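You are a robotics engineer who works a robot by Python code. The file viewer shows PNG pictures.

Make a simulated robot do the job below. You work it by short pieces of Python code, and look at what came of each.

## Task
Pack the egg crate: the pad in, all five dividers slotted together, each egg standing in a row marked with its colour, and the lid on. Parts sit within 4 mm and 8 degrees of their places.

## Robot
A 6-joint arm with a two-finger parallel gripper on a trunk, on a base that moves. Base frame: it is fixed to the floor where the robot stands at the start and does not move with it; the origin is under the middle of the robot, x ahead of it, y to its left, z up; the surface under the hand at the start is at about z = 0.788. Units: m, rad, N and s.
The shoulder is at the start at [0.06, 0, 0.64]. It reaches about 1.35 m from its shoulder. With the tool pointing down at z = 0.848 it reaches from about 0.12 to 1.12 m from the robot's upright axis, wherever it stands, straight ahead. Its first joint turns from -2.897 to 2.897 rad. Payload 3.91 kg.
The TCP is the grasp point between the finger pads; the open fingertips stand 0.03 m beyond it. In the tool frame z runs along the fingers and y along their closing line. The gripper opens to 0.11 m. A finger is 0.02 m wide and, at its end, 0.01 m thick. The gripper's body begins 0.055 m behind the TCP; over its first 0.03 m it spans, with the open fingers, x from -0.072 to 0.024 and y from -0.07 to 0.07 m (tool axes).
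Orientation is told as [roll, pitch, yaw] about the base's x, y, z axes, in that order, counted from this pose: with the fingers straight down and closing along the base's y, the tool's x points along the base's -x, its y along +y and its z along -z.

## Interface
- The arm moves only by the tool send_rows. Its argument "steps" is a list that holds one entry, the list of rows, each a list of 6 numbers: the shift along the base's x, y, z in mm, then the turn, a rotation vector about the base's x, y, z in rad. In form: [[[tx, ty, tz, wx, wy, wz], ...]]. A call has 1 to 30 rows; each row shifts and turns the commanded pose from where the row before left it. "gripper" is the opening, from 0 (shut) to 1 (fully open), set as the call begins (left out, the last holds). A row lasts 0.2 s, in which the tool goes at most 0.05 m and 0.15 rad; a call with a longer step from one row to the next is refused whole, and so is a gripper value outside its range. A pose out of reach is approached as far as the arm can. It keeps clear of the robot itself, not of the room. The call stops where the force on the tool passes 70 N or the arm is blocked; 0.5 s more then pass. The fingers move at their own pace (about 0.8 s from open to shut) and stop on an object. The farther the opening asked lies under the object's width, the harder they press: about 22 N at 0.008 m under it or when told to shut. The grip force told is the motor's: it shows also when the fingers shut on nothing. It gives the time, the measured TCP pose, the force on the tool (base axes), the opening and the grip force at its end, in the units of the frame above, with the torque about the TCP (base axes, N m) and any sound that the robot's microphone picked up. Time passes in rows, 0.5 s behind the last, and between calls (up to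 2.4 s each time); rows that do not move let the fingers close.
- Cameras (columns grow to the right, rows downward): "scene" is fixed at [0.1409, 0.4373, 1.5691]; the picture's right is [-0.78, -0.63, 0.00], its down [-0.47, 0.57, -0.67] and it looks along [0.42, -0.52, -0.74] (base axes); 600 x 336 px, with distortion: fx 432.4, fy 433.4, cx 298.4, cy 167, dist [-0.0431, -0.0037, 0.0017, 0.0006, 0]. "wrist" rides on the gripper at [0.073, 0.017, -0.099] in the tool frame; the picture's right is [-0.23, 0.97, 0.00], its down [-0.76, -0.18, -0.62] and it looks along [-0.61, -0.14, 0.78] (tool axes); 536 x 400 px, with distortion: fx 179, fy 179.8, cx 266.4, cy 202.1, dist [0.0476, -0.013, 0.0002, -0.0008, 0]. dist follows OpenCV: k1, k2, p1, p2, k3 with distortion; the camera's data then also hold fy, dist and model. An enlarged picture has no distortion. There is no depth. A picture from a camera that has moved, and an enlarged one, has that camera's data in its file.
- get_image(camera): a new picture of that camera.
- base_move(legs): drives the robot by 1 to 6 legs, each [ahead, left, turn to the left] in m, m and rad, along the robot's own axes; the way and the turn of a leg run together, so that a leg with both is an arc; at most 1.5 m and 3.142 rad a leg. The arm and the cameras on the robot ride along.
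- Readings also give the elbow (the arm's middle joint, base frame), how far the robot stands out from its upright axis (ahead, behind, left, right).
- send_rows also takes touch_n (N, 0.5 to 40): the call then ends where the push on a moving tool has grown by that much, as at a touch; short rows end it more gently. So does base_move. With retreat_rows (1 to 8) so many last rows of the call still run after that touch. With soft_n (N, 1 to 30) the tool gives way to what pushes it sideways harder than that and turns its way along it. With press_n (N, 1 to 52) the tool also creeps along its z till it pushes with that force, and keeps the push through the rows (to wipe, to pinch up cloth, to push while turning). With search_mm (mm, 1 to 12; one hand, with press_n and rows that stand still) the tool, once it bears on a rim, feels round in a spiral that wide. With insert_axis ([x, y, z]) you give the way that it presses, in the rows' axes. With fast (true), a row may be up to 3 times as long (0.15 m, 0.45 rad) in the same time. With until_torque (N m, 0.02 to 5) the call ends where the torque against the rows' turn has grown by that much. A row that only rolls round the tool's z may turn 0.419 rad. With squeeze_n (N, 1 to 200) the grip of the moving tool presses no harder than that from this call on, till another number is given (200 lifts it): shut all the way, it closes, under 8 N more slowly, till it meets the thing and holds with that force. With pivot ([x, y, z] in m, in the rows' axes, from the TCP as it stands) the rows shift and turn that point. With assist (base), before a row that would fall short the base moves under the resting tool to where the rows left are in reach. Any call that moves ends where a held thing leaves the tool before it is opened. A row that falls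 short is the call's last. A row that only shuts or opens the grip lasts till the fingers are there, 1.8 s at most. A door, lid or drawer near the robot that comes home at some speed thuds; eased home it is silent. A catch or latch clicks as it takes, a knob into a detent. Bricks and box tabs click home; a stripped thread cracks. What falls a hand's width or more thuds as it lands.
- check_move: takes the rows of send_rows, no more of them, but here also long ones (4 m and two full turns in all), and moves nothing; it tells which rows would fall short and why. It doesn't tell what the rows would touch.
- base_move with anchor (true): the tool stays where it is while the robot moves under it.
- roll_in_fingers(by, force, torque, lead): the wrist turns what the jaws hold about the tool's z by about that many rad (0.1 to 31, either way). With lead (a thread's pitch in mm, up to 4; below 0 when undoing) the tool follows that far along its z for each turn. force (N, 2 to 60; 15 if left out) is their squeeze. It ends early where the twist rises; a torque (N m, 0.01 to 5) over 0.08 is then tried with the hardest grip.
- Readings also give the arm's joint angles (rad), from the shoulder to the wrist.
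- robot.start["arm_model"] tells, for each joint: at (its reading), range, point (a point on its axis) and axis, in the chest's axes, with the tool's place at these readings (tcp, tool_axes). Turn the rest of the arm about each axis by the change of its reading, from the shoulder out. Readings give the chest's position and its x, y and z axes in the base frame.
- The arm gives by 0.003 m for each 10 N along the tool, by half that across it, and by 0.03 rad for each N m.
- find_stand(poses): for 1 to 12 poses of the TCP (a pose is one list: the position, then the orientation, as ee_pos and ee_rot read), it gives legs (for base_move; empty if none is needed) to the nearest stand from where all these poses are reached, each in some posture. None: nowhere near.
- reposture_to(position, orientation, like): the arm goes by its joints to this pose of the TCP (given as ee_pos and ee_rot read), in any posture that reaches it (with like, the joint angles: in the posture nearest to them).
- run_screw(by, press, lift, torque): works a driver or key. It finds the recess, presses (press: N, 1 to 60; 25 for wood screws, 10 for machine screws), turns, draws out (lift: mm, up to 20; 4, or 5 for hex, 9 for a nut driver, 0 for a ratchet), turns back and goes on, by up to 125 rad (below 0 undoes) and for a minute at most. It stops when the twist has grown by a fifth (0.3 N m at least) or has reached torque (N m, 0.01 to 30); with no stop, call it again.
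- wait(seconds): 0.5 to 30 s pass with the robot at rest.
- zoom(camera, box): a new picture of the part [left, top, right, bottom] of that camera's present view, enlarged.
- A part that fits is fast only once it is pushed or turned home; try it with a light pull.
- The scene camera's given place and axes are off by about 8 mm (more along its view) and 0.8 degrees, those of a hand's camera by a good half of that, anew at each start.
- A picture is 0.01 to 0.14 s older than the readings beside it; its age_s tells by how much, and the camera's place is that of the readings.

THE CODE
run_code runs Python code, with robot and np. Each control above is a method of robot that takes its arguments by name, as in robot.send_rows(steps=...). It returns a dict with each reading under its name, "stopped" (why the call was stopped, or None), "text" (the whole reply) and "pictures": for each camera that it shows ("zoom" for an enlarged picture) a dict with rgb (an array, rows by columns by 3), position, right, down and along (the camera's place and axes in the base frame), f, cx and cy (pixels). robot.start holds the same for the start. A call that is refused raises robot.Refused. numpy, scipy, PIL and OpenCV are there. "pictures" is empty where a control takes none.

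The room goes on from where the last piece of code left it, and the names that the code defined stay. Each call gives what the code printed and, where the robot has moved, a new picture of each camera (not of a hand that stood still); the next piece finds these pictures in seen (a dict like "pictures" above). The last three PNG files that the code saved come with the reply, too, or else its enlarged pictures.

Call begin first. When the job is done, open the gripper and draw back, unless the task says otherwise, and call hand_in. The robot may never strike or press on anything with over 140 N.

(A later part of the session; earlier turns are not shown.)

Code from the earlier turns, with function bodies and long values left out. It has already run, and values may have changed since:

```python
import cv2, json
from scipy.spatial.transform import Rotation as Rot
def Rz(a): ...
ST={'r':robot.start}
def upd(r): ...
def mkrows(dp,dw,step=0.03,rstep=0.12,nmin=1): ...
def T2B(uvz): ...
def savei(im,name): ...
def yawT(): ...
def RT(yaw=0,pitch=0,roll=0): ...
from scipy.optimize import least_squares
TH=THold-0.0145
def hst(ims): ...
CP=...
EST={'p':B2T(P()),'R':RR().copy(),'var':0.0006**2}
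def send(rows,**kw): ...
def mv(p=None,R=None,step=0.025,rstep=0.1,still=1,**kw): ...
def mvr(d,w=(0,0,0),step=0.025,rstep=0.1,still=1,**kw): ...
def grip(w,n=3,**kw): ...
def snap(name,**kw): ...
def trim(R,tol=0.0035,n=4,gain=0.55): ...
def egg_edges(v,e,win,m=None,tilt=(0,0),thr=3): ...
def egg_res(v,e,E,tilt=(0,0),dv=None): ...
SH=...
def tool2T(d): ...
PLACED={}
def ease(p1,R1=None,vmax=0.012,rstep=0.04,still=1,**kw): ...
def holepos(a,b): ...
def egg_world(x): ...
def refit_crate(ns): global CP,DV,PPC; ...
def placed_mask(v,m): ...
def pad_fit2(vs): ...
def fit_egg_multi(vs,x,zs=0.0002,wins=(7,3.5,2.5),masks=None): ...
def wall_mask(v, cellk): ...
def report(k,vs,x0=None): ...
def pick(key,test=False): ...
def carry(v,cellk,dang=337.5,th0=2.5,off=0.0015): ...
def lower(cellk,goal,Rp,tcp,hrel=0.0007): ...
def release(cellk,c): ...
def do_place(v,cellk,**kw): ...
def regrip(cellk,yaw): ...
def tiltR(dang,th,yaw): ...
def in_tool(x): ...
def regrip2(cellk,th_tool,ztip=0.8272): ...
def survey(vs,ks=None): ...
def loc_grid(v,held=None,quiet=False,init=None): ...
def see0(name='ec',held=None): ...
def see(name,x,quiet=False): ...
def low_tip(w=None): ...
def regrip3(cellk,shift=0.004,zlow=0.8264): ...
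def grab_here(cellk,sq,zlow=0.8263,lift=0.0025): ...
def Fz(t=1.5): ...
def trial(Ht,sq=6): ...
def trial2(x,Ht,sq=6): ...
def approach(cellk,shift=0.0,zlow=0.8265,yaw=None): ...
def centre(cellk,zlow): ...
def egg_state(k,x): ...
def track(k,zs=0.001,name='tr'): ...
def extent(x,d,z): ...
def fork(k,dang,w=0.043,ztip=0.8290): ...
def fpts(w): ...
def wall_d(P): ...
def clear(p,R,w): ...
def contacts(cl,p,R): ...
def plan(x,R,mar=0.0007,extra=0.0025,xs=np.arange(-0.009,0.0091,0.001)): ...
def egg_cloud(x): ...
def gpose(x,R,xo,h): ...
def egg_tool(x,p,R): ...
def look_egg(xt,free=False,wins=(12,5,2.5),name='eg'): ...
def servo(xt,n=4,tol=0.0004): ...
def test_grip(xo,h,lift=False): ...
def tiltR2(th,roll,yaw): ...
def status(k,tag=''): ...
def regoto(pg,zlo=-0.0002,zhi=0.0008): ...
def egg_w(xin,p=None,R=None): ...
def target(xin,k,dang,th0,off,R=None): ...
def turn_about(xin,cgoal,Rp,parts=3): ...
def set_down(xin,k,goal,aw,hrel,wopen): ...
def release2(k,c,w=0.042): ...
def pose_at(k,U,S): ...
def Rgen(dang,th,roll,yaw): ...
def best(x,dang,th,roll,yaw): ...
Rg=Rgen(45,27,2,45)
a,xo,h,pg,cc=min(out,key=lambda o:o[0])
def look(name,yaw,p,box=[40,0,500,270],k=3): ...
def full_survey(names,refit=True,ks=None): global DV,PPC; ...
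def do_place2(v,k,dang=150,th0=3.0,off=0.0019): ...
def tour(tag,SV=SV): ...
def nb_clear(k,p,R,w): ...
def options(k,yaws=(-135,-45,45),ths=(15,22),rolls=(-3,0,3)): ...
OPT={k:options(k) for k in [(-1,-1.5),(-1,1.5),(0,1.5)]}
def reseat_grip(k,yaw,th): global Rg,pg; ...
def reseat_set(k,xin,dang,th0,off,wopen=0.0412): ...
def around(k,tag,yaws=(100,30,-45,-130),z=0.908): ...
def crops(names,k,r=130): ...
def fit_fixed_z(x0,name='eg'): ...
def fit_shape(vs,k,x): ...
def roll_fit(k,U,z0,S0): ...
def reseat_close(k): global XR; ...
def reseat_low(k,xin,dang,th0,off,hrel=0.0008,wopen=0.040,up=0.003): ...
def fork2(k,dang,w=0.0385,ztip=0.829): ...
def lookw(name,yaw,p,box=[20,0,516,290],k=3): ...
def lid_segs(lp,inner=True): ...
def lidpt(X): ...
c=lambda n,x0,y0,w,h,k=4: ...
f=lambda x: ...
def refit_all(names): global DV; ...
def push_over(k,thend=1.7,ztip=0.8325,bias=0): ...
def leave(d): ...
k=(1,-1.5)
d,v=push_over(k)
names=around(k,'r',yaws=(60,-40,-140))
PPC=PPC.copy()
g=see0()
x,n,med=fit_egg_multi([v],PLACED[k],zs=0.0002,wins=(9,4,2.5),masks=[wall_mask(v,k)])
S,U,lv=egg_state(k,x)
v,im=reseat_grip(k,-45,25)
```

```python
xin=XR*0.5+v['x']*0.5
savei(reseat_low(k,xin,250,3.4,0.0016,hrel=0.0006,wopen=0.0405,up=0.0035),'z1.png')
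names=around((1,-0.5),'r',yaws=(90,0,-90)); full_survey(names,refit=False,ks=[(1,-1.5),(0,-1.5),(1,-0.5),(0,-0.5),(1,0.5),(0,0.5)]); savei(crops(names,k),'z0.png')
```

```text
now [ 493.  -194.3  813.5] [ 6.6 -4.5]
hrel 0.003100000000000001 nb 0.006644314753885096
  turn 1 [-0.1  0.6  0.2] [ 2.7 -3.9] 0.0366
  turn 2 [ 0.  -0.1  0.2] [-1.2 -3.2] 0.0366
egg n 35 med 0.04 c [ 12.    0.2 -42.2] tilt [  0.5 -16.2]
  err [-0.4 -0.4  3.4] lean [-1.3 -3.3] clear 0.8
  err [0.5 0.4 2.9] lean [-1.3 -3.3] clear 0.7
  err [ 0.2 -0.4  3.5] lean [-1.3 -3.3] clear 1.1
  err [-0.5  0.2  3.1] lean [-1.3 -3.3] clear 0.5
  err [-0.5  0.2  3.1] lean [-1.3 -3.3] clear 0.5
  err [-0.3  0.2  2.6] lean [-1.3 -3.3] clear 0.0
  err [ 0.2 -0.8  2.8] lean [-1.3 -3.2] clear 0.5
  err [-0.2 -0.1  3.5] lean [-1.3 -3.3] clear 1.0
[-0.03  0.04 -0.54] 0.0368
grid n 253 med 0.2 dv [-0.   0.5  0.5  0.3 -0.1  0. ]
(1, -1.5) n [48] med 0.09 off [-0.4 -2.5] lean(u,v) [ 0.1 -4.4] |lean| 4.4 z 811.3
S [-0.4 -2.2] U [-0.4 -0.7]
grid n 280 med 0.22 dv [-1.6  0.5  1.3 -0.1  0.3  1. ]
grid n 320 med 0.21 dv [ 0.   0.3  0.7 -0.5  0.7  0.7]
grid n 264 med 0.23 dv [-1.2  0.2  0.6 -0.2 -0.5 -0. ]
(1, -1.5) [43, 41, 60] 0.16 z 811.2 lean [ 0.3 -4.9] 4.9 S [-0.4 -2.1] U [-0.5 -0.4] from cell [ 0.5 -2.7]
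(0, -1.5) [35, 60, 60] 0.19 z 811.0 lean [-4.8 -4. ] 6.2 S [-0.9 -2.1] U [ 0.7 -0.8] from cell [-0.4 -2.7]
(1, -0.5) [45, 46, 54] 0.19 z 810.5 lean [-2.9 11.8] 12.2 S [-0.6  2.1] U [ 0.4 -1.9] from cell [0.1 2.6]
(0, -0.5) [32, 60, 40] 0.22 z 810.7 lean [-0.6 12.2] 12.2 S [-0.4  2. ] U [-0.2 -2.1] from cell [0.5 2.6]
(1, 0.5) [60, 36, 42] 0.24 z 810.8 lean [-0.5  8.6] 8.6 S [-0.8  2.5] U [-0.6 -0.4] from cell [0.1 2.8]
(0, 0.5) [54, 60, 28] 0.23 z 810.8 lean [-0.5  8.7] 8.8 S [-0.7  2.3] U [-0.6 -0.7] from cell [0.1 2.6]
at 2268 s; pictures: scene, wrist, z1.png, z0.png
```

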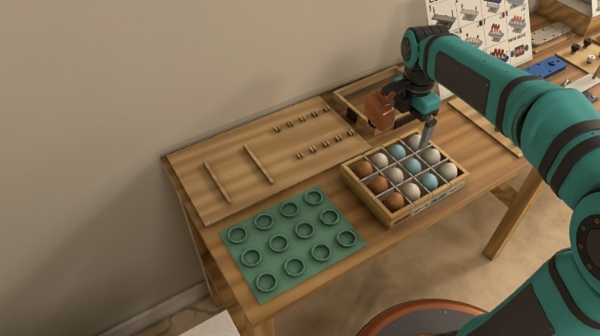

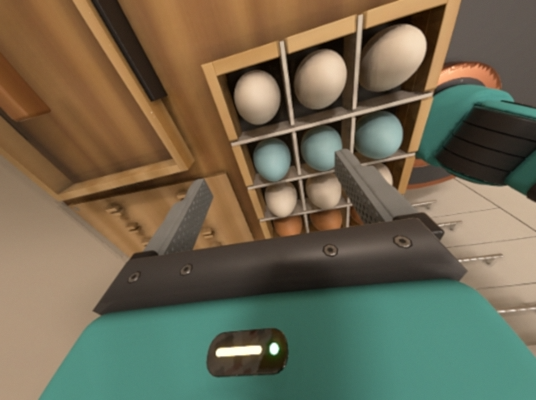

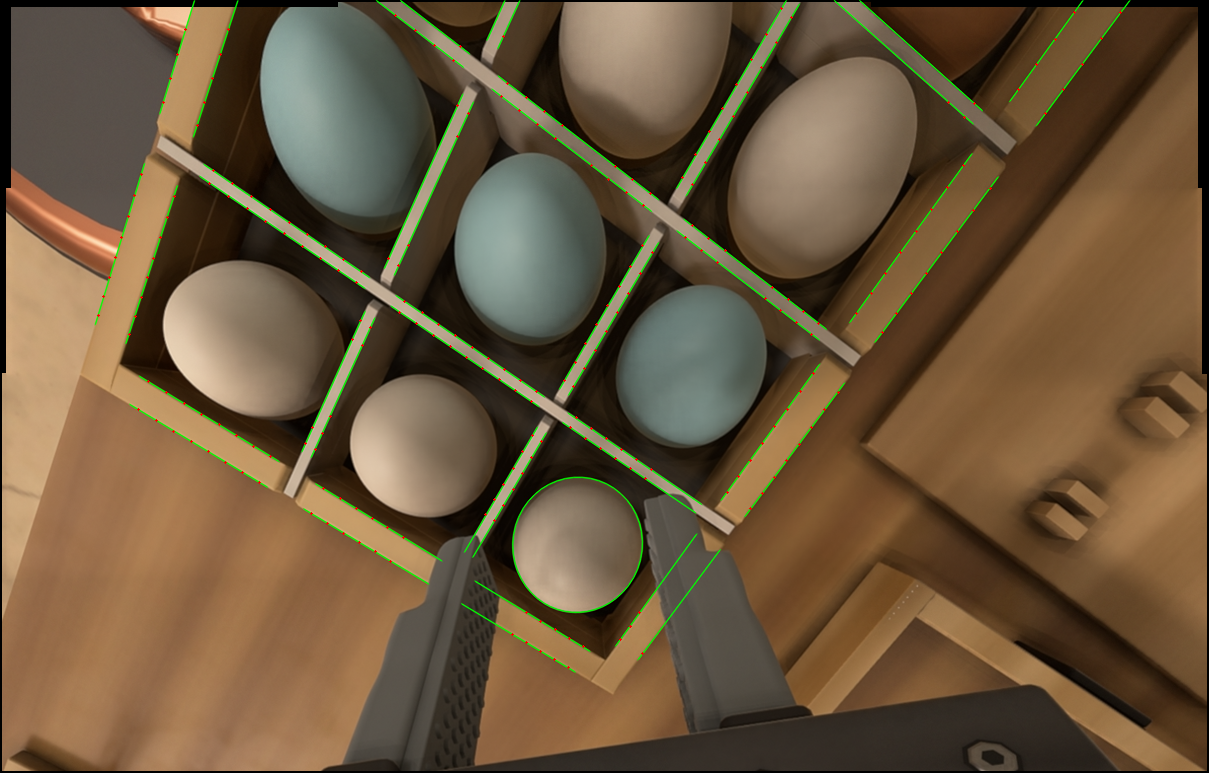

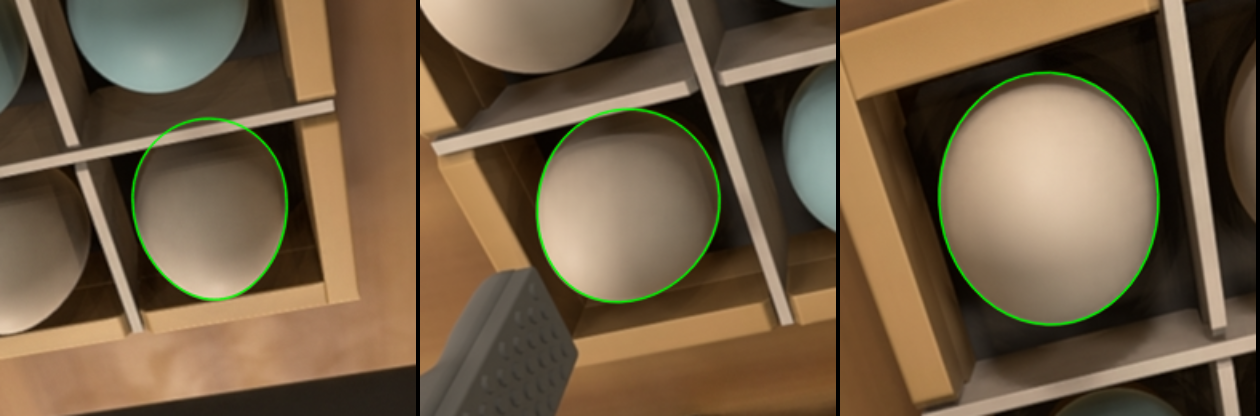

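```python
def reseat_push_grip(k,Sp,yaw=45,th=25):
    global pg,Rg
    x=PLACED[k].copy(); S,U,lv=egg_state(k,x); xp=pose_at(k,U,np.array(Sp)); xp[2]=0.8107
    b=[]
    for roll in (-2,0,2):
        R=Rgen(yaw,th,roll,yaw); out=plan(xp,R,xs=np.arange(0.007,0.0136,0.001),extra=0.0015); b.append(min(out,key=lambda o:o[0])+(roll,))
    a,xo,h,pg,cc,roll=min(b,key=lambda o:o[0]); Rg=Rgen(yaw,th,roll,yaw); RT_=Rz(-TH)@Rg; ey=RT_[:,1]*[1,1,0]; ey/=np.linalg.norm(ey)
    wo=cc['w']+0.0010; c6=contacts(egg_cloud(x),pg+[0,0,0.005],Rg); sh=c6['yc']
    print('roll',roll,cc['ang'].round(1),'xo',xo,'h',round(h,4),'w',round(cc['w'],4),'shift',round(sh*1000,1),'w at hover',round(c6['w'],4),'clear',[round(clear(pg+[0,0,0.005]+ey*s,Rg,wo)*1000,1) for s in (0,sh)],'nb',[round(nb_clear(k,pg+[0,0,0.005]+ey*s,Rg,wo)*1000,1) for s in (0,sh)])
    ph=pg+ey*sh*0.8
    if EST['p'][2]<0.90: mvr([0,0,0.905-EST['p'][2]],step=0.01)
    if abs(yaw-yawT())>120: mv(None,RT((yaw+yawT())/2))
    mv(ph+[0,0,0.055],RT(yaw),gripper=0.033/0.11,still=0); mv(None,Rg,gripper=wo/0.11); trim(Rg,tol=0.006,n=2); see0()
    mv(ph+[0,0,0.022],None,step=0.008,still=2); see0()
    r=mvr(ph+[0,0,0.0058]-EST['p'],step=0.003,touch_n=1.5,still=2); g,v=status(k); assert not r['stopped']
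    r=mvr((pg-EST['p'])*[0.9,0.9,0]+[0,0,-0.0005],step=0.001,still=2,touch_n=1.5)
    r=mvr([0,0,-0.002],step=0.001,still=2,touch_n=1.5)
    xt=roll_fit(k,U,0.8107,(np.array(Sp)*0.7+S*0.3)); c,a=egg_w(xt); PLACED[k]=np.r_[c,-np.arcsin(a[1]),np.arcsin(a[0])]
    v=look_egg(xt,True,wins=(6,3)); print('p-pg',(EST['p']-pg)*1000)
    return v,xp
k=(0,-0.5); v,xp=reseat_push_grip(k,[0.0020,0.0010]); savei(v['im'],'z0.png')
```

```text
roll 2 [17.7 17.7] xo 0.012 h 0.011 w 0.0391 shift 4.3 w at hover 0.0358 clear [np.float64(3.2), np.float64(1.0)] nb [np.float64(9.8), np.float64(7.9)]
trim [-1.2 -0.2 -0.3]
egg n 42 med 0.18 c [ 15.9   0.3 -47.7] tilt [ -7.3 -16.5]
 p-pg [-1.8  2.3  6.1] clear 2.1 pred [ 15.7   0.2 -47.7] w 0.0404 sc 232 rerr [ 2. -0. -2.]
 rollfit n 43 med 0.25 S [-0.3  2.2] in tool [ 15.2   2.3 -45.2] [ -7.4 -16.1]
egg n 43 med 0.19 c [ 15.    2.3 -44.6] tilt [ -8.1 -17.7]
p-pg [-0.5115  0.5414  3.6518]
at 2278 s; pictures: scene, wrist, z0.png
```

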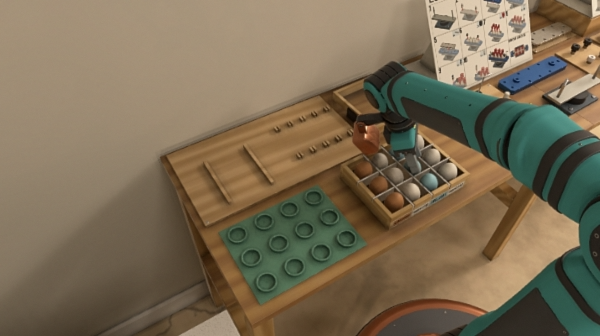

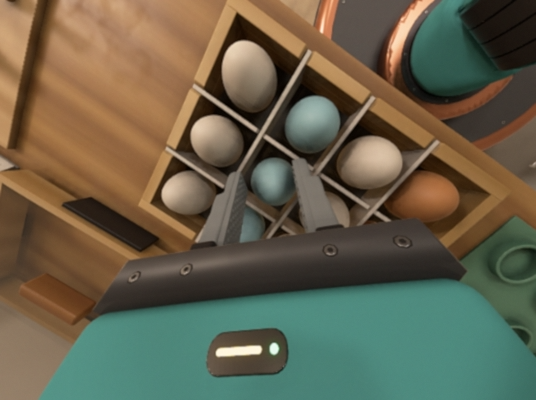

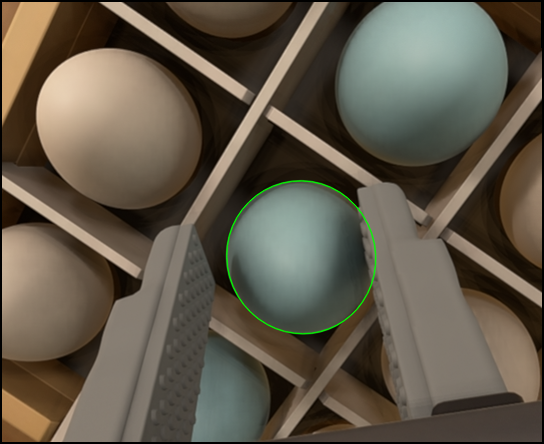

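```python
def finish_push(k,U,Sp):
    global XR
    for it in range(4):
        e=pg-EST['p']
        if np.abs(e[:2]).max()<0.0005 and -0.0003<e[2]<0.0007: break
        r=mvr(e*[0.8,0.8,0.8],step=0.0008,still=2,touch_n=1.5); g=see0()
        if r['stopped']: break
    S,_,_=egg_state(k,PLACED[k]); xt=roll_fit(k,U,0.8107,(np.array(Sp)+S)/2); c,a=egg_w(xt); PLACED[k]=np.r_[c,-np.arcsin(a[1]),np.arcsin(a[0])]
    v=look_egg(xt,True,wins=(6,3)); print('p-pg',((EST['p']-pg)*1000).round(1),'clear',round(clear(EST['p'],EST['R'],ST['r']['grip_width'])*1000,1),Fz(1))
    return v
U=np.array([-0.0002,-0.0021]); v=finish_push(k,U,[0.002,0.001]); savei(v['im'],'z0.png')
```

```text
rollfit n 40 med 0.32 S [0.4 1.8] in tool [ 13.8   1.8 -41.8] [ -5.1 -15.3]
egg n 40 med 0.19 c [ 14.2   1.5 -42.5] tilt [ -7.3 -13.3]
p-pg [0.  0.2 0. ] clear 0.9 [-0.18  0.17  0.15]
at 2282 s; pictures: scene, wrist, z0.png
```

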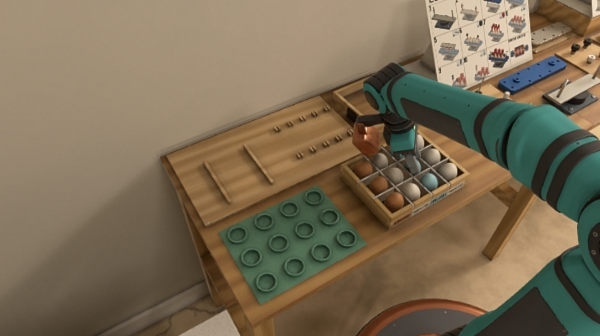

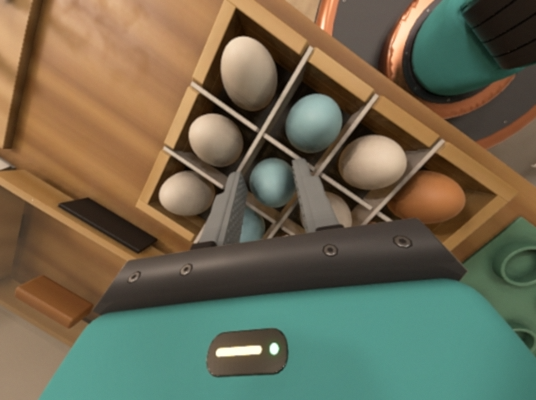

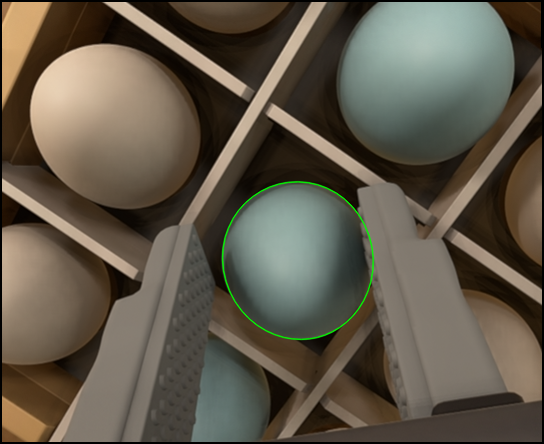

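```python
def reseat_close2(k,U,Sg):
    global XR
    grip(0.0,n=8,squeeze_n=7); w0=ST['r']['grip_width']; print('closed',w0,Fz(1),ST['r']['finger_force'])
    XR=roll_fit(k,U,0.8107,Sg); v=look_egg(XR,True,wins=(6,3)); ims=[v['im']]
    c,a=egg_w(XR); S=c[:2]-holepos(*k)[:2]-0.004*a[:2]; d=-S/np.linalg.norm(S)
    mvr(np.r_[d*0.0007,0.0008],step=0.0005,still=1); print(ST['r']['grip_width'],Fz(1))
    if ST['r']['grip_width']>w0-0.0011:
        mvr(np.r_[d*0.0002,0.002],step=0.0005,still=1); print(ST['r']['grip_width'],Fz(1.5))
    look_egg(XR,False,wins=(5,3)); v=look_egg(XR,True,wins=(5,3)); ims.append(v['im']); g=see0(held=v['x'][:3]); c,a=egg_w(v['x']); print('egg',(c*1000).round(1),np.degrees(a[:2]).round(1))
    return v,hst(ims)
v,im=reseat_close2(k,U,np.array([0.0014,0.001])); savei(im,'z0.png')
```

```text
closed 0.0366 [-0.21 -0.71  0.16] 5.3
 rollfit n 33 med 0.59 S [1.2 1.4] in tool [ 13.7   0.5 -41.8] [ -2.7 -14.8]
egg n 33 med 0.1 c [ 13.8   0.1 -42.4] tilt [ -6.8 -12. ]
0.0357 [-0.21  0.15  0.23]
0.0348 [ 0.05 -0.02 -0.46]
egg n 32 med 0.1 c [ 14.5   0.4 -43.1] tilt [ -2.7 -14.8]
egg n 31 med 0.08 c [ 14.6   0.4 -43.3] tilt [ -2.5 -14.2]
egg [ 437.8 -136.7  811.9] [ 4.7 10.5]
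at 2290 s; pictures: scene, wrist, z0.png
```

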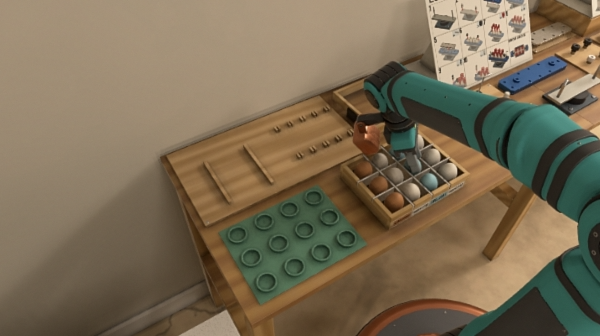

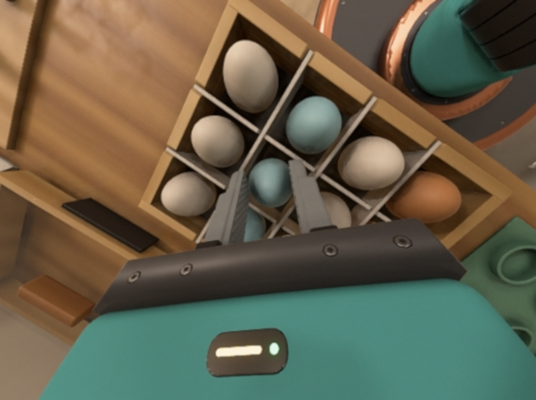

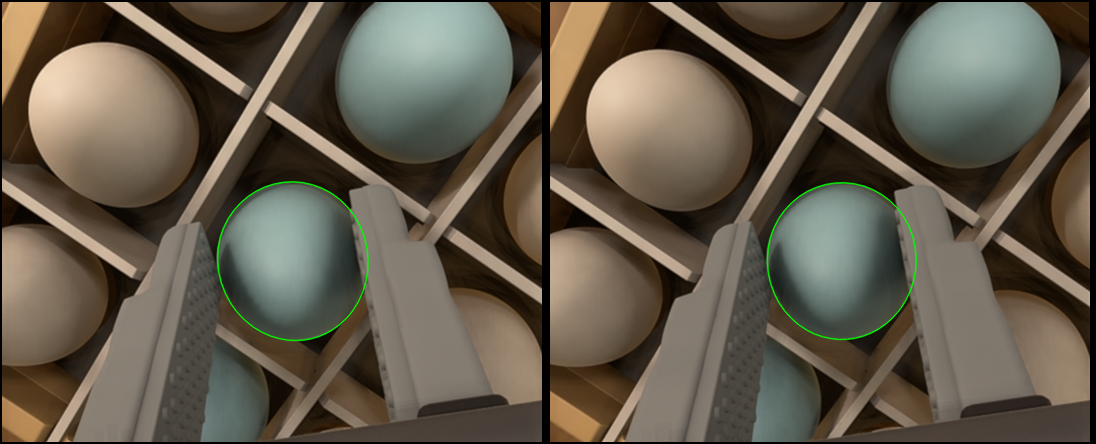

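```python
xin=np.r_[0.01435,0.00045,-0.0429,np.radians([-2.1,-15.0])]
savei(reseat_low(k,xin,68,3.2,0.0016,hrel=0.0005,wopen=0.0395,up=0.003),'z1.png')
PLACED[k]=pose_at(k,np.array([0.0002,0.0005]),np.array([0.0009,0.0021])); PLACED[k][2]=0.8109
k=(1,-0.5); _,U,_=egg_state(k,PLACED[k]); v,xp=reseat_push_grip(k,[0.0014,0.0014],th=27)
v=finish_push(k,U,[0.0014,0.0014]); savei(v['im'],'z0.png')
```

```text
now [ 437.7 -136.7  812.4] [4.4 9.6]
hrel 0.0006000000000000001 nb 0.006448383602065207
  turn 1 [-0.2 -0.2 -0.9] [2.6 6.4] 0.0348
  turn 2 [0.5 0.2 0.3] [1.3 3.1] 0.0348
egg n 33 med 0.07 c [ 14.6   0.4 -43.2] tilt [ -2.  -14.5]
  err [0.2 0.4 0.9] lean [1.3 3.1] clear 1.1
  err [0.2 0.5 0.9] lean [1.3 3.1] clear 1.2
  err [-0.2  0.1  0.7] lean [1.3 3.1] clear 0.9
[-0.04  0.06 -0.17] 0.0348
grid n 258 med 0.19 dv [ 0.1 -0.1  0.7  0.2 -1.1 -0.1]
(0, -0.5) n [45] med 0.21 off [0.9 2.3] lean(u,v) [1.6 4.9] |lean| 5.1 z 811.3
S [0.8 2. ] U [0.2 0.3]
roll 2 [15.8 18.7] xo 0.011 h 0.0118 w 0.039 shift 3.8 w at hover 0.0354 clear [np.float64(2.8), np.float64(1.2)] nb [np.float64(8.6), np.float64(7.4)]
trim [0.  1.1 0.8]
egg n 42 med 0.16 c [ 16.6  -0.4 -48. ] tilt [ -8.7 -20.2]
 p-pg [-2.1  1.9  6.3] clear 2.6 pred [ 16.6  -0.5 -48.3] w 0.0396 sc 249 rerr [ 1. -2.  1.]
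 rollfit n 37 med 0.21 S [-0.6  2.3] in tool [ 15.2   1.3 -45. ] [ -9.1 -19.8]
egg n 39 med 0.11 c [ 15.2   1.2 -45. ] tilt [-10.5 -19.9]
p-pg [-0.8539  0.6529  2.9808]
 rollfit n 37 med 0.38 S [0.3 1.5] in tool [ 13.8   0.4 -42.3] [ -5.5 -19.8]
egg n 41 med 0.25 c [ 13.5   0.3 -41.7] tilt [-12.3 -19.8]
p-pg [-0.2  0.2 -0.1] clear 0.8 [-0.11  0.5   0.5 ]
at 2316 s; pictures: scene, wrist, z1.png, z0.png
```

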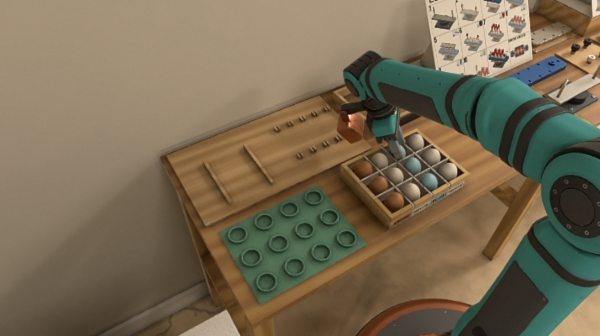

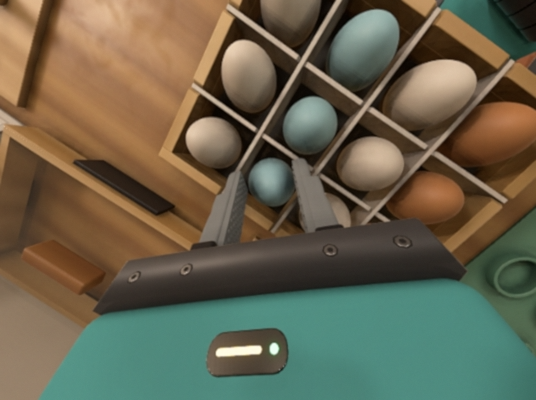

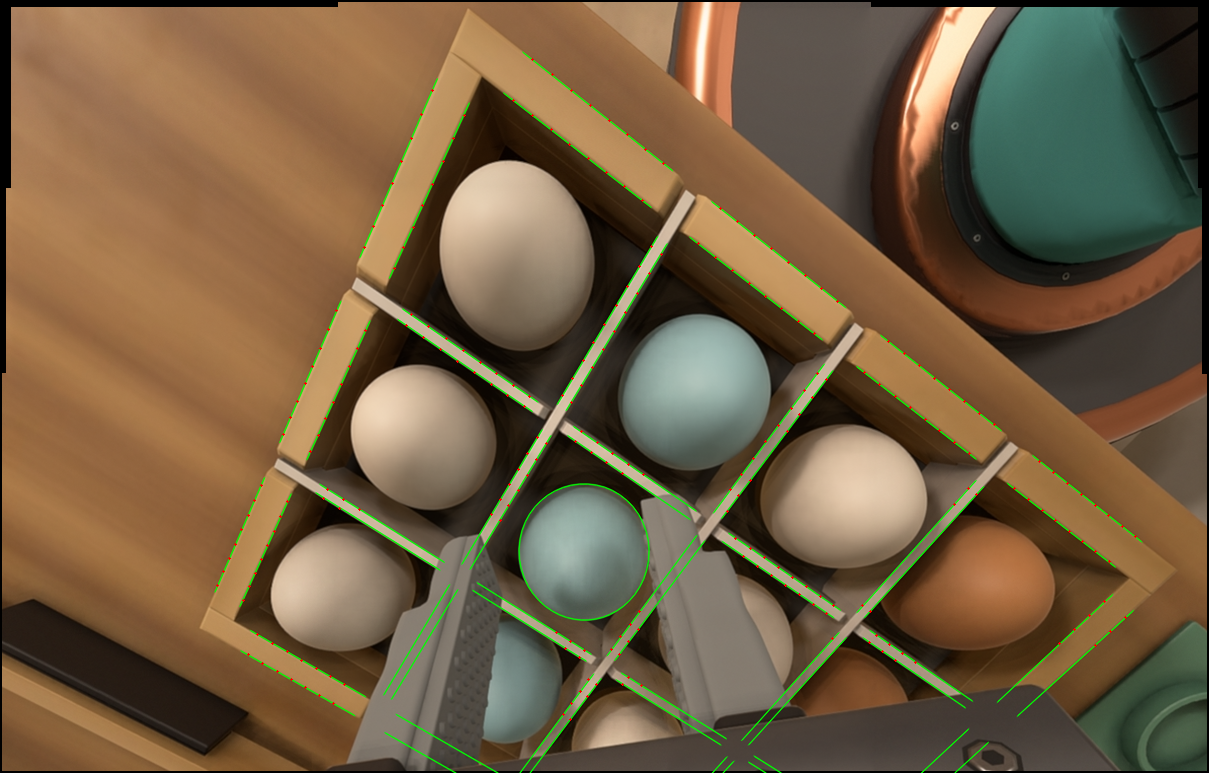

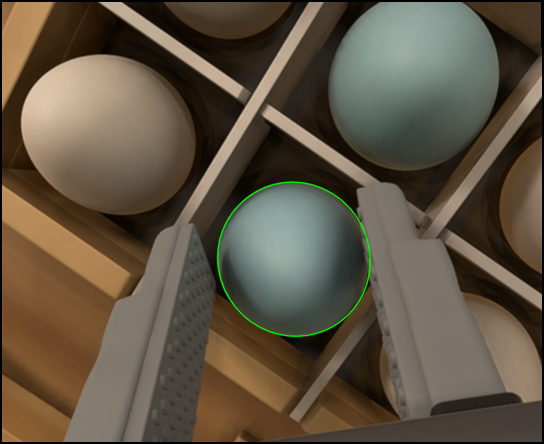

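```python
v,im=reseat_close2(k,U,np.array([0.0005,0.0013])); savei(im,'z0.png')
```

```text
closed 0.0375 [-1.18  0.31  3.2 ] 6.6
 rollfit n 35 med 0.38 S [0.9 1.2] in tool [ 13.7   0.1 -42.3] [ -3.3 -19.3]
egg n 35 med 0.09 c [ 13.8  -0.8 -42.9] tilt [-10.  -16.3]
0.0375 [-0.15  0.34  0.49]
0.0368 [ 0.15 -0.13 -0.46]
egg n 36 med 0.38 c [ 14.6  -0.7 -43.5] tilt [ -3.4 -19.3]
egg n 35 med 0.1 c [ 14.5  -0.9 -43.4] tilt [ -9.5 -17. ]
egg [ 494.3 -136.6  811.4] [-1.4 14.7]
at 2324 s; pictures: scene, wrist, z0.png
```

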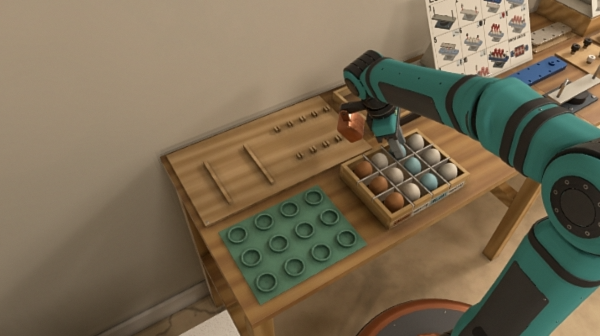

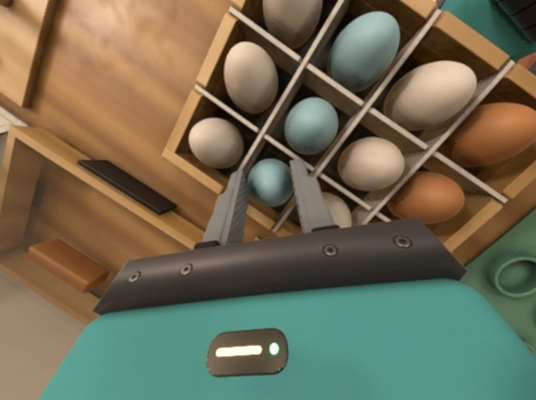

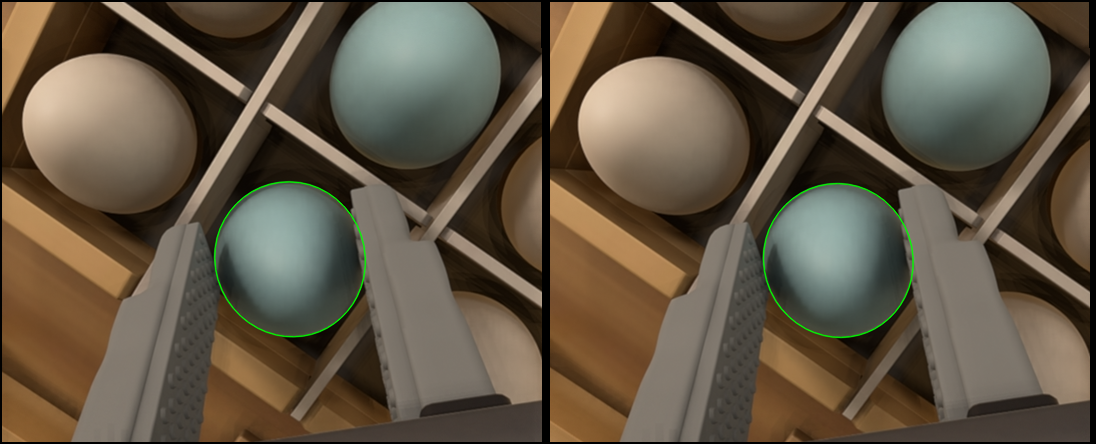

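```python
xin=np.r_[0.0143,-0.00085,-0.0430,np.radians([-9.1,-17.7])]
savei(reseat_set(k,xin,112,3.5,0.0016,wopen=0.0408),'z1.png')
PLACED[k]=pose_at(k,np.array([0.0,0.0003]),np.array([-0.0007,0.0022])); PLACED[k][2]=0.8109
names=around((0,-0.5),'r',yaws=(100,15,-70,-160)); savei(full_survey(names,refit=False,ks=[(a,b) for b in (0.5,-0.5,-1.5) for a in (-1,0,1)]),'z0.png')
```

```text
now [ 494.2 -136.7  811.8] [-1.6 14. ]
hrel 0.0016000000000000003 dy 8
nb 0.004389299034007742
  turn 1 [-0.7  0.1  0. ] [-1.6  8.7] 0.0368
  turn 2 [-0.2  0.6 -0.4] [-1.2  3. ] 0.0368
egg n 35 med 0.13 c [ 14.4  -0.8 -43.1] tilt [ -9.1 -17.7]
  err [ 0.4 -0.4  2.8] lean [-1.1  3. ] clear 1.3
  err [ 0.6 -0.3  2.4] lean [-1.1  3. ] clear 1.0
  err [ 0.6 -0.2  2.4] lean [-1.1  3. ] clear 1.0
  err [-0.6 -0.4  2. ] lean [-1.2  3. ] clear 0.6
  err [-0.5 -0.3  1.6] lean [-1.1  3. ] clear 0.4
  err [-0.4 -0.1  1.2] lean [-1.2  3.1] clear 0.1
  err [-0.4 -0.1  1.2] lean [-1.2  3. ] clear 0.1
  err [-0.4 -0.1  1.2] lean [-1.2  3. ] clear 0.1
[-0.1   0.03 -0.83] 0.0368
grid n 278 med 0.25 dv [-0.7 -0.1  0.6 -0.5 -1.   0.4]
(1, -0.5) n [48] med 0.15 off [-1.6  3.3] lean(u,v) [-4.3  2.1] |lean| 4.7 z 811.4
S [-1.3  3.1] U [0.2 2.4]
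grid n 258 med 0.21 dv [-0.1  0.1 -0.5 -0.1 -1.1 -0.3]
grid n 334 med 0.22 dv [-0.   0.3 -0.4 -0.5  1.4  0.6]
grid n 281 med 0.2 dv [ 0.2  0.6  0.5  0.6 -0.5  0.9]
grid n 345 med 0.23 dv [-0.5  0.4 -0.1 -0.3 -2.1 -0.3]
(-1, 0.5) [41, 60, 60, 20] 0.24 z 810.9 lean [-0.7  9.3] 9.3 S [-1.2  2. ] U [-0.9 -1.2] from cell [-0.3  2.4]
(0, 0.5) [41, 31, 60, 48] 0.2 z 810.8 lean [-0.7 10. ] 10.1 S [-0.6  2.2] U [-0.4 -1.2] from cell [0.2 2.6]
(1, 0.5) [36, 39, 56, 60] 0.27 z 810.7 lean [-0.1 10.3] 10.3 S [-0.7  2.4] U [-0.7 -1.1] from cell [0.2 2.8]
(-1, -0.5) [35, 60, 46, 39] 0.21 z 810.8 lean [-0.7 10.6] 10.6 S [-0.4  2. ] U [-0.2 -1.6] from cell [0.5 2.4]
(0, -0.5) [50, 51, 45, 47] 0.2 z 811.0 lean [3.  4.8] 5.7 S [0.6 2. ] U [-0.4  0.3] from cell [1.8 2. ]
(1, -0.5) [47, 40, 22, 58] 0.21 z 811.0 lean [-3.5  3.7] 5.1 S [-1.4  3. ] U [-0.2  1.7] from cell [-0.8  2.9]
(-1, -1.5) [60, 60, 22, 41] 0.17 z 810.9 lean [-5.9 -6.3] 8.6 S [-1.2 -2.1] U [0.8 0. ] from cell [-0.7 -2.8]
(0, -1.5) [60, 51, 43, 31] 0.18 z 811.0 lean [-5.4 -4.6] 7.0 S [-0.8 -2.2] U [ 1.  -0.6] from cell [-0.3 -2.8]
(1, -1.5) [60, 26, 41, 60] 0.17 z 811.2 lean [ 2.4 -5.7] 6.1 S [ 0.3 -2. ] U [-0.5 -0.1] from cell [ 1.4 -2.7]
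at 2359 s; pictures: scene, wrist, z1.png, z0.png
```

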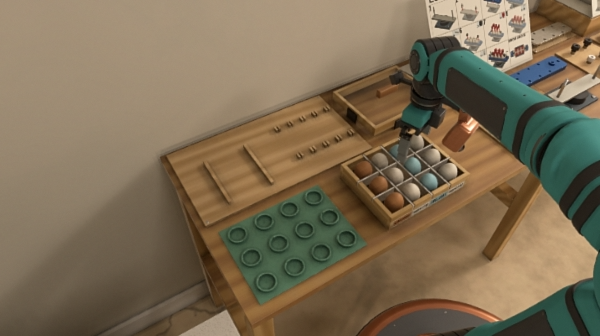

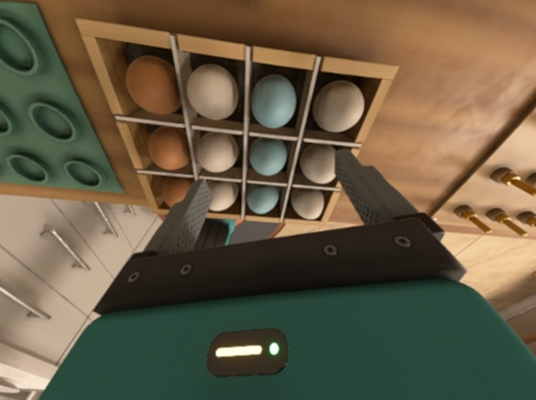

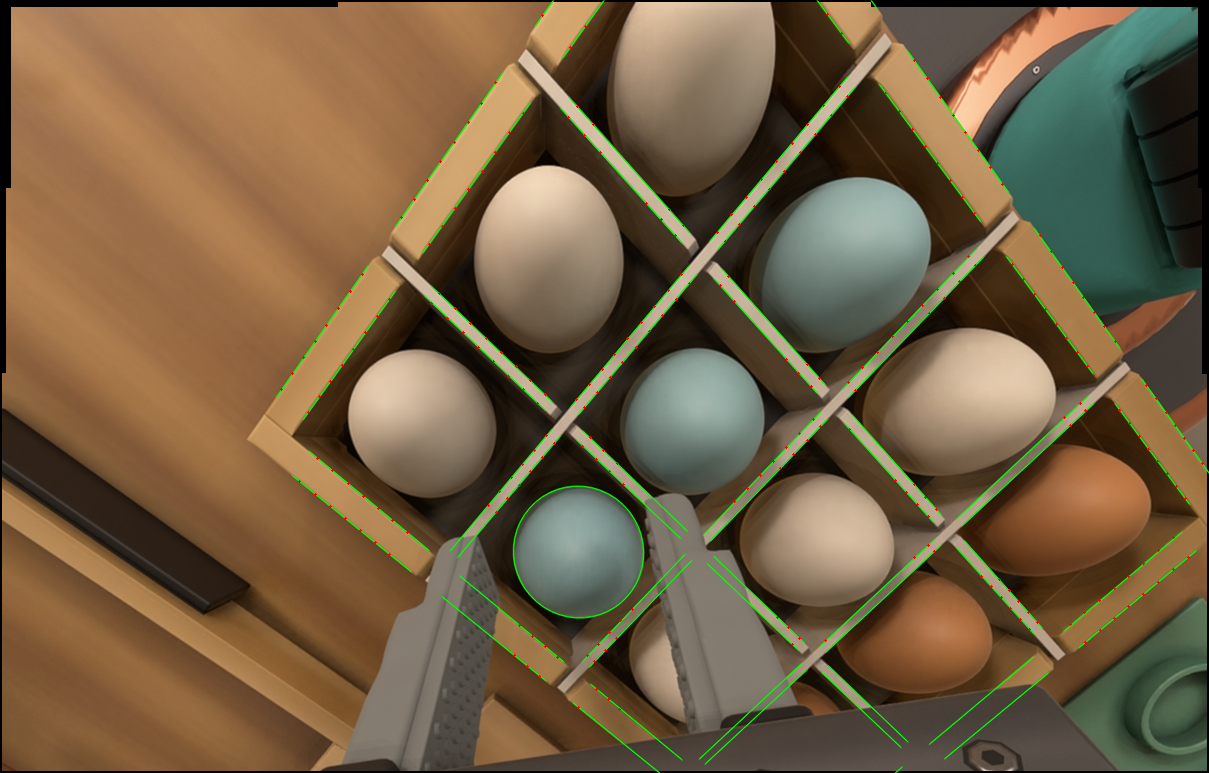

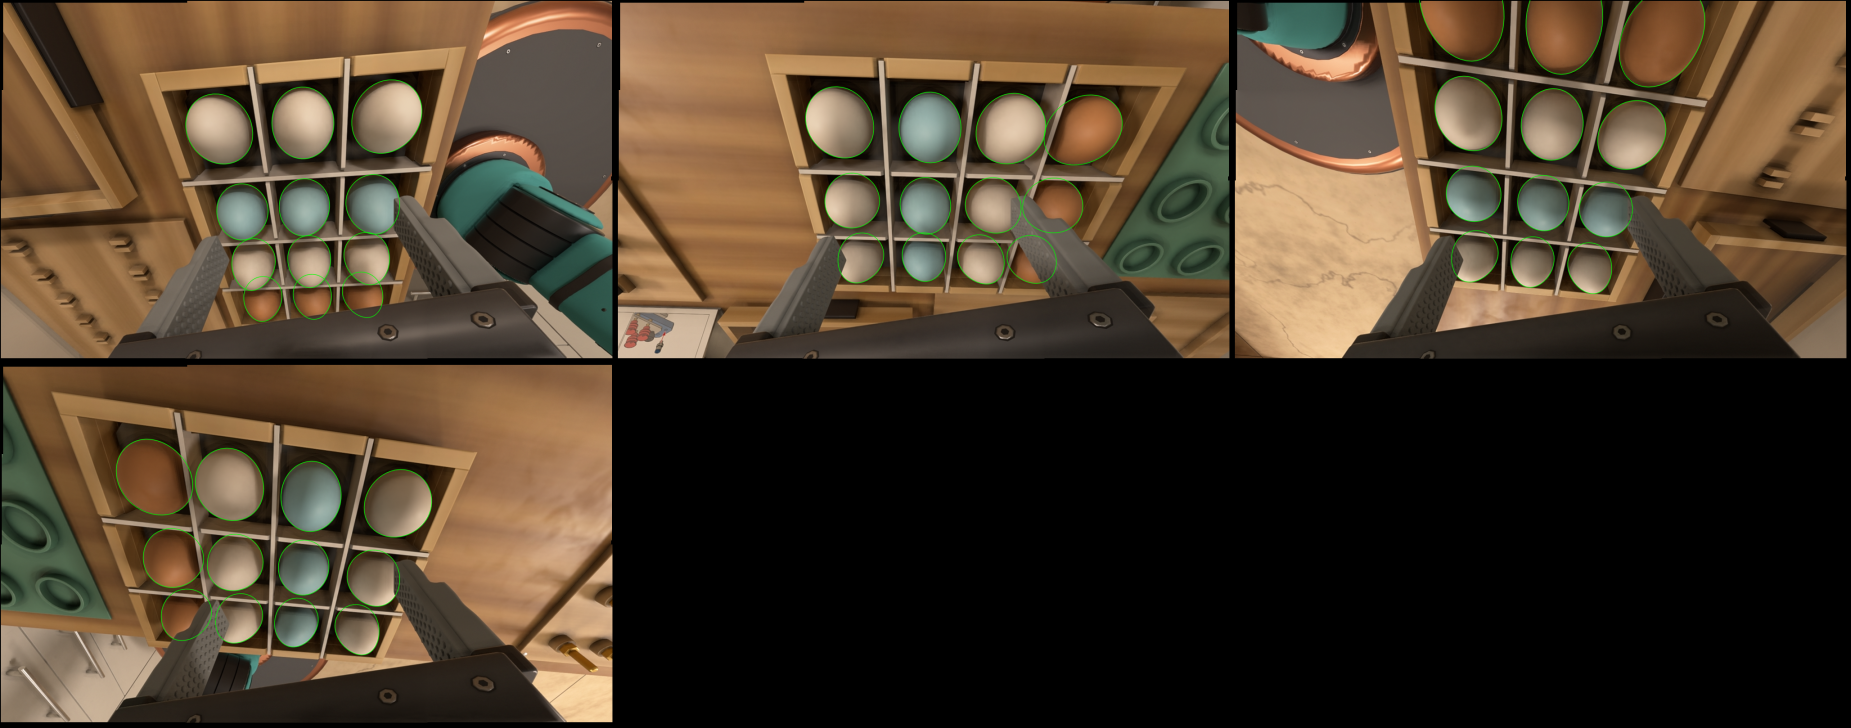

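```python
va=snap('wa',box=[40,0,500,270],k=3)
for i in range(2): upd(robot.wait(seconds=30))
vb=snap('wb',box=[40,0,500,270],k=3)
loc_grid(va); vb['dv']=va['dv'].copy()
for kk in ('position','right','down','along','ee'): vb[kk]=va[kk]
for kk in sorted(PLACED,key=lambda k:(-k[1],k[0])):
    m=wall_mask(va,kk); xa,na,_=fit_egg_multi([va],PLACED[kk],masks=[m]); 
    Ea=egg_edges(va,np.r_[xa[:3],SH],2.5,m,xa[3:5]); Eb=egg_edges(vb,np.r_[xa[:3],SH],2.5,m,xa[3:5]); ia=np.intersect1d(Ea[:,0],Eb[:,0])
    dE=np.array([Eb[Eb[:,0]==i,1][0]-Ea[Ea[:,0]==i,1][0] for i in ia]); E0=np.c_[ia,np.zeros(len(ia))]
    r0=egg_res(va,np.r_[xa[:3],SH],E0,xa[3:5]); J=[]
    for j in (0,1,3,4):
        x=xa.copy(); x[j]+=1e-4 if j<2 else np.radians(0.1); J.append(egg_res(va,np.r_[x[:3],SH],E0,x[3:5])-r0)
    J=np.array(J).T; s=least_squares(lambda q:(J@q-dE)/0.05,np.zeros(4),loss='cauchy').x*0.1
    print(kk,len(ia),'d centre mm',s[:2].round(2),'d lean deg',np.round([s[3],-s[2]],2),'lean',np.degrees([PLACED[kk][4],-PLACED[kk][3]]).round(1))
dif=np.clip(128+6*(cv2.GaussianBlur(vb['rgb'].astype(np.float32),(0,0),1)-cv2.GaussianBlur(va['rgb'].astype(np.float32),(0,0),1)),0,255).astype(np.uint8); savei(dif,'z0.png')
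```

```text
grid n 344 med 0.23 dv [-0.5  0.4 -0.1 -0.2 -2.2 -0.3]
(-1, 1.5) 12 d centre mm [ 0.06 -0.03] d lean deg [-0.12  0.15] lean [-3.7 -3.1]
(0, 1.5) 37 d centre mm [ 0.01 -0.01] d lean deg [0.   0.01] lean [-4.2 -3.5]
(1, 1.5) 46 d centre mm [ 0.01 -0.02] d lean deg [-0.    0.01] lean [-5.6 -2.4]
(-1, 0.5) 21 d centre mm [ 0.01 -0.01] d lean deg [-0.04 -0.02] lean [-0.7  9.3]
(0, 0.5) 48 d centre mm [ 0.01 -0.01] d lean deg [-0.02  0.01] lean [-0.7 10. ]
(1, 0.5) 60 d centre mm [ 0.01 -0.02] d lean deg [-0.03 -0.03] lean [-0.1 10.3]
(-1, -0.5) 38 d centre mm [-0.03  0.  ] d lean deg [ 0.09 -0.03] lean [-0.7 10.6]
(0, -0.5) 46 d centre mm [-0.   -0.01] d lean deg [-0.01 -0.02] lean [3.  4.8]
(1, -0.5) 56 d centre mm [-0.   -0.02] d lean deg [-0.02 -0.  ] lean [-3.5  3.7]
(-1, -1.5) 42 d centre mm [-0.03 -0.01] d lean deg [ 0.03 -0.  ] lean [-5.9 -6.3]
(0, -1.5) 30 d centre mm [-0.01 -0.01] d lean deg [0.01 0.01] lean [-5.4 -4.6]
(1, -1.5) 60 d centre mm [-0.02 -0.03] d lean deg [ 0.03 -0.  ] lean [ 2.4 -5.7]
at 2419 s; pictures: scene, wrist, z0.png
```

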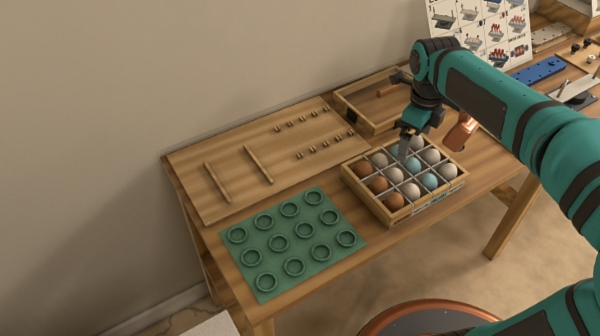

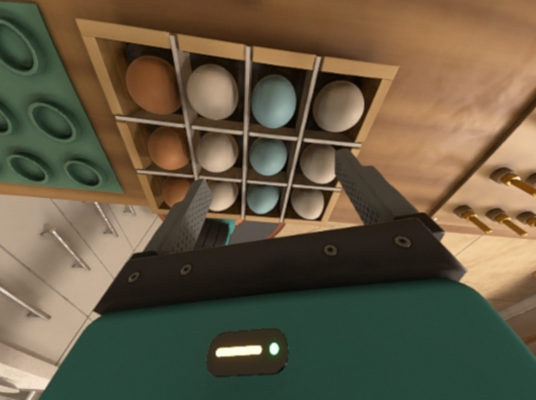

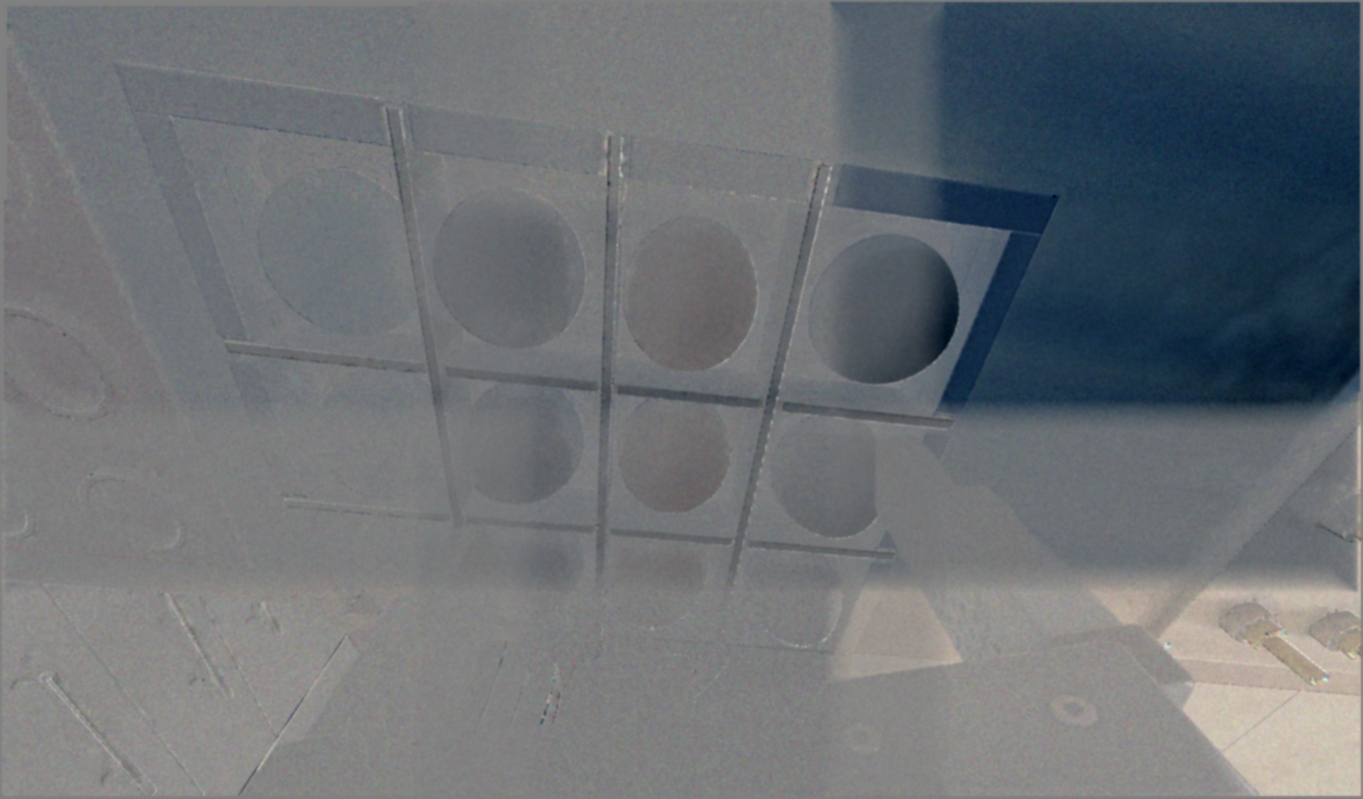

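```python
def push_over2(k,phi,thend=1.8,ztip=0.8305,dang=None):
    x=PLACED[k].copy(); S,U,lv=egg_state(k,x); dang=np.degrees(np.arctan2(-lv[1],-lv[0]))%360 if dang is None else dang
    d=np.array([np.cos(np.radians(dang)),np.sin(np.radians(dang))]); n_=np.array([-d[1],d[0]]); track.d=d; yaw=(dang+180)%180-90; R=RT(yaw)
    lo,hi=extent(x,d,ztip-0.0008); w=hi-lo+0.003; c_=d*((lo+hi)/2+0.0002)+n_*(n_@(x[:2]+lv*0.019))
    nb=[round(nb_clear(k,np.r_[c_+d*s,ztip+0.03+s*0.3],R,w+0.001)*1000,1) for s in (0,0.004,0.009)]; print(k,'dang',round(dang),'w',round(w*1000,1),'nb',nb); assert min(nb)>1.0
    if EST['p'][2]<0.885: mvr([0,0,0.89-EST['p'][2]],step=0.01)
    if abs(yaw-yawT())>120: mv(None,RT((yaw+yawT())/2))
    mv(np.r_[c_,0.893],R,gripper=0.028/0.11,still=0)
    mv(np.r_[c_,0.886],R,gripper=w/0.11,still=2); trim(R,tol=0.008,n=2); see0()
    tcp=np.r_[c_,ztip+0.03]
    r=mvr(tcp+[0,0,0.005]-EST['p'],step=0.005,touch_n=2,still=1); assert not r['stopped']
    see0(); mvr((tcp-EST['p'])*[0.8,0.8,0.9],step=0.0012,still=2)
    xt=roll_fit(k,U,0.8108,S); c,a=egg_w(xt); x=np.r_[c,-np.arcsin(a[1]),np.arcsin(a[0])]
    w=ST['r']['grip_width']; zt=EST['p'][2]-0.0308
    X,N,_=egg_cloud(x); ok=X[:,2]>=zt; P0=X[ok][np.argmin(X[ok,:2]@d)]; gap=P0[:2]@d-(EST['p'][:2]@d-w/2)
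    f=np.array([np.cos(np.radians(phi)),np.sin(np.radians(phi))]); xs=pose_at(k,U,U+f*0.0195*np.radians(thend)); xs[2]=x[2]+0.004*(1-a[2])
    P1=xs[:3]+Rot.from_rotvec([xs[3],xs[4],0]).apply(Rot.from_rotvec([x[3],x[4],0]).inv().apply(P0-x[:3]))
    print('  w',w,'gap',round(gap*1000,1),'move',((P1-P0)*1000).round(1)); assert -0.001<gap<0.004 and np.linalg.norm(P1-P0)<0.012
    rows=mkrows(T2B(np.r_[d*max(gap,0.0001),0]),np.zeros(3),0.002,0.1)+mkrows(T2B(P1-P0+np.r_[d*min(gap,0),0]),np.zeros(3),0.002,0.1)+[[0.]*6]*2
    r=send(rows,touch_n=1.8)
    xt=roll_fit(k,U,0.8110,U+f*0.001); c,a=egg_w(xt); PLACED[k]=np.r_[c,-np.arcsin(a[1]),np.arcsin(a[0])]
    v=track(k,zs=0.0004); gaps(k,d); return d,v
k=(-1,-0.5); d,v=push_over2(k,232); savei(v['im'],'z0.png')
```

```text
(-1, -0.5) dang 274 w 37.6 nb [np.float64(8.2), np.float64(12.3), np.float64(9.0)]
trim [ 3.7  4.2 -0.7]
 rollfit n 33 med 0.25 S [-0.3  2.1] in tool [  0.5  -1.2 -49.9] [-11.   -0.1]
  w 0.0386 gap 1.2 move [-0.5 -9.5  3.7]
 rollfit n 14 med 0.99 S [ 0.7 -1.8] in tool [  1.2   4.1 -52.4] [0.5 2. ]
  n [45] med 0.2 S [ 2.  -1.3] U [-0.5 -1.4] lean [7.2 0.5] z 810.2 tool [ 0.2 -6. ] low 833.3 F [ 0.1 -0.1 -0.2]
Traceback (most recent call last):
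  File "code185", line 23, in <module>
    k=(-1,-0.5); d,v=push_over2(k,232); savei(v['im'],'z0.png')
                     ~~~~~~~~~~^^^^^^^
  File "code185", line 22, in push_over2
    v=track(k,zs=0.0004); gaps(k,d); return d,v
                          ^^^^
NameError: name 'gaps' is not defined
at 2434 s; pictures: scene, wrist, 8536_zoom.png, 8537_zoom.png, 8539_zoom.png
```

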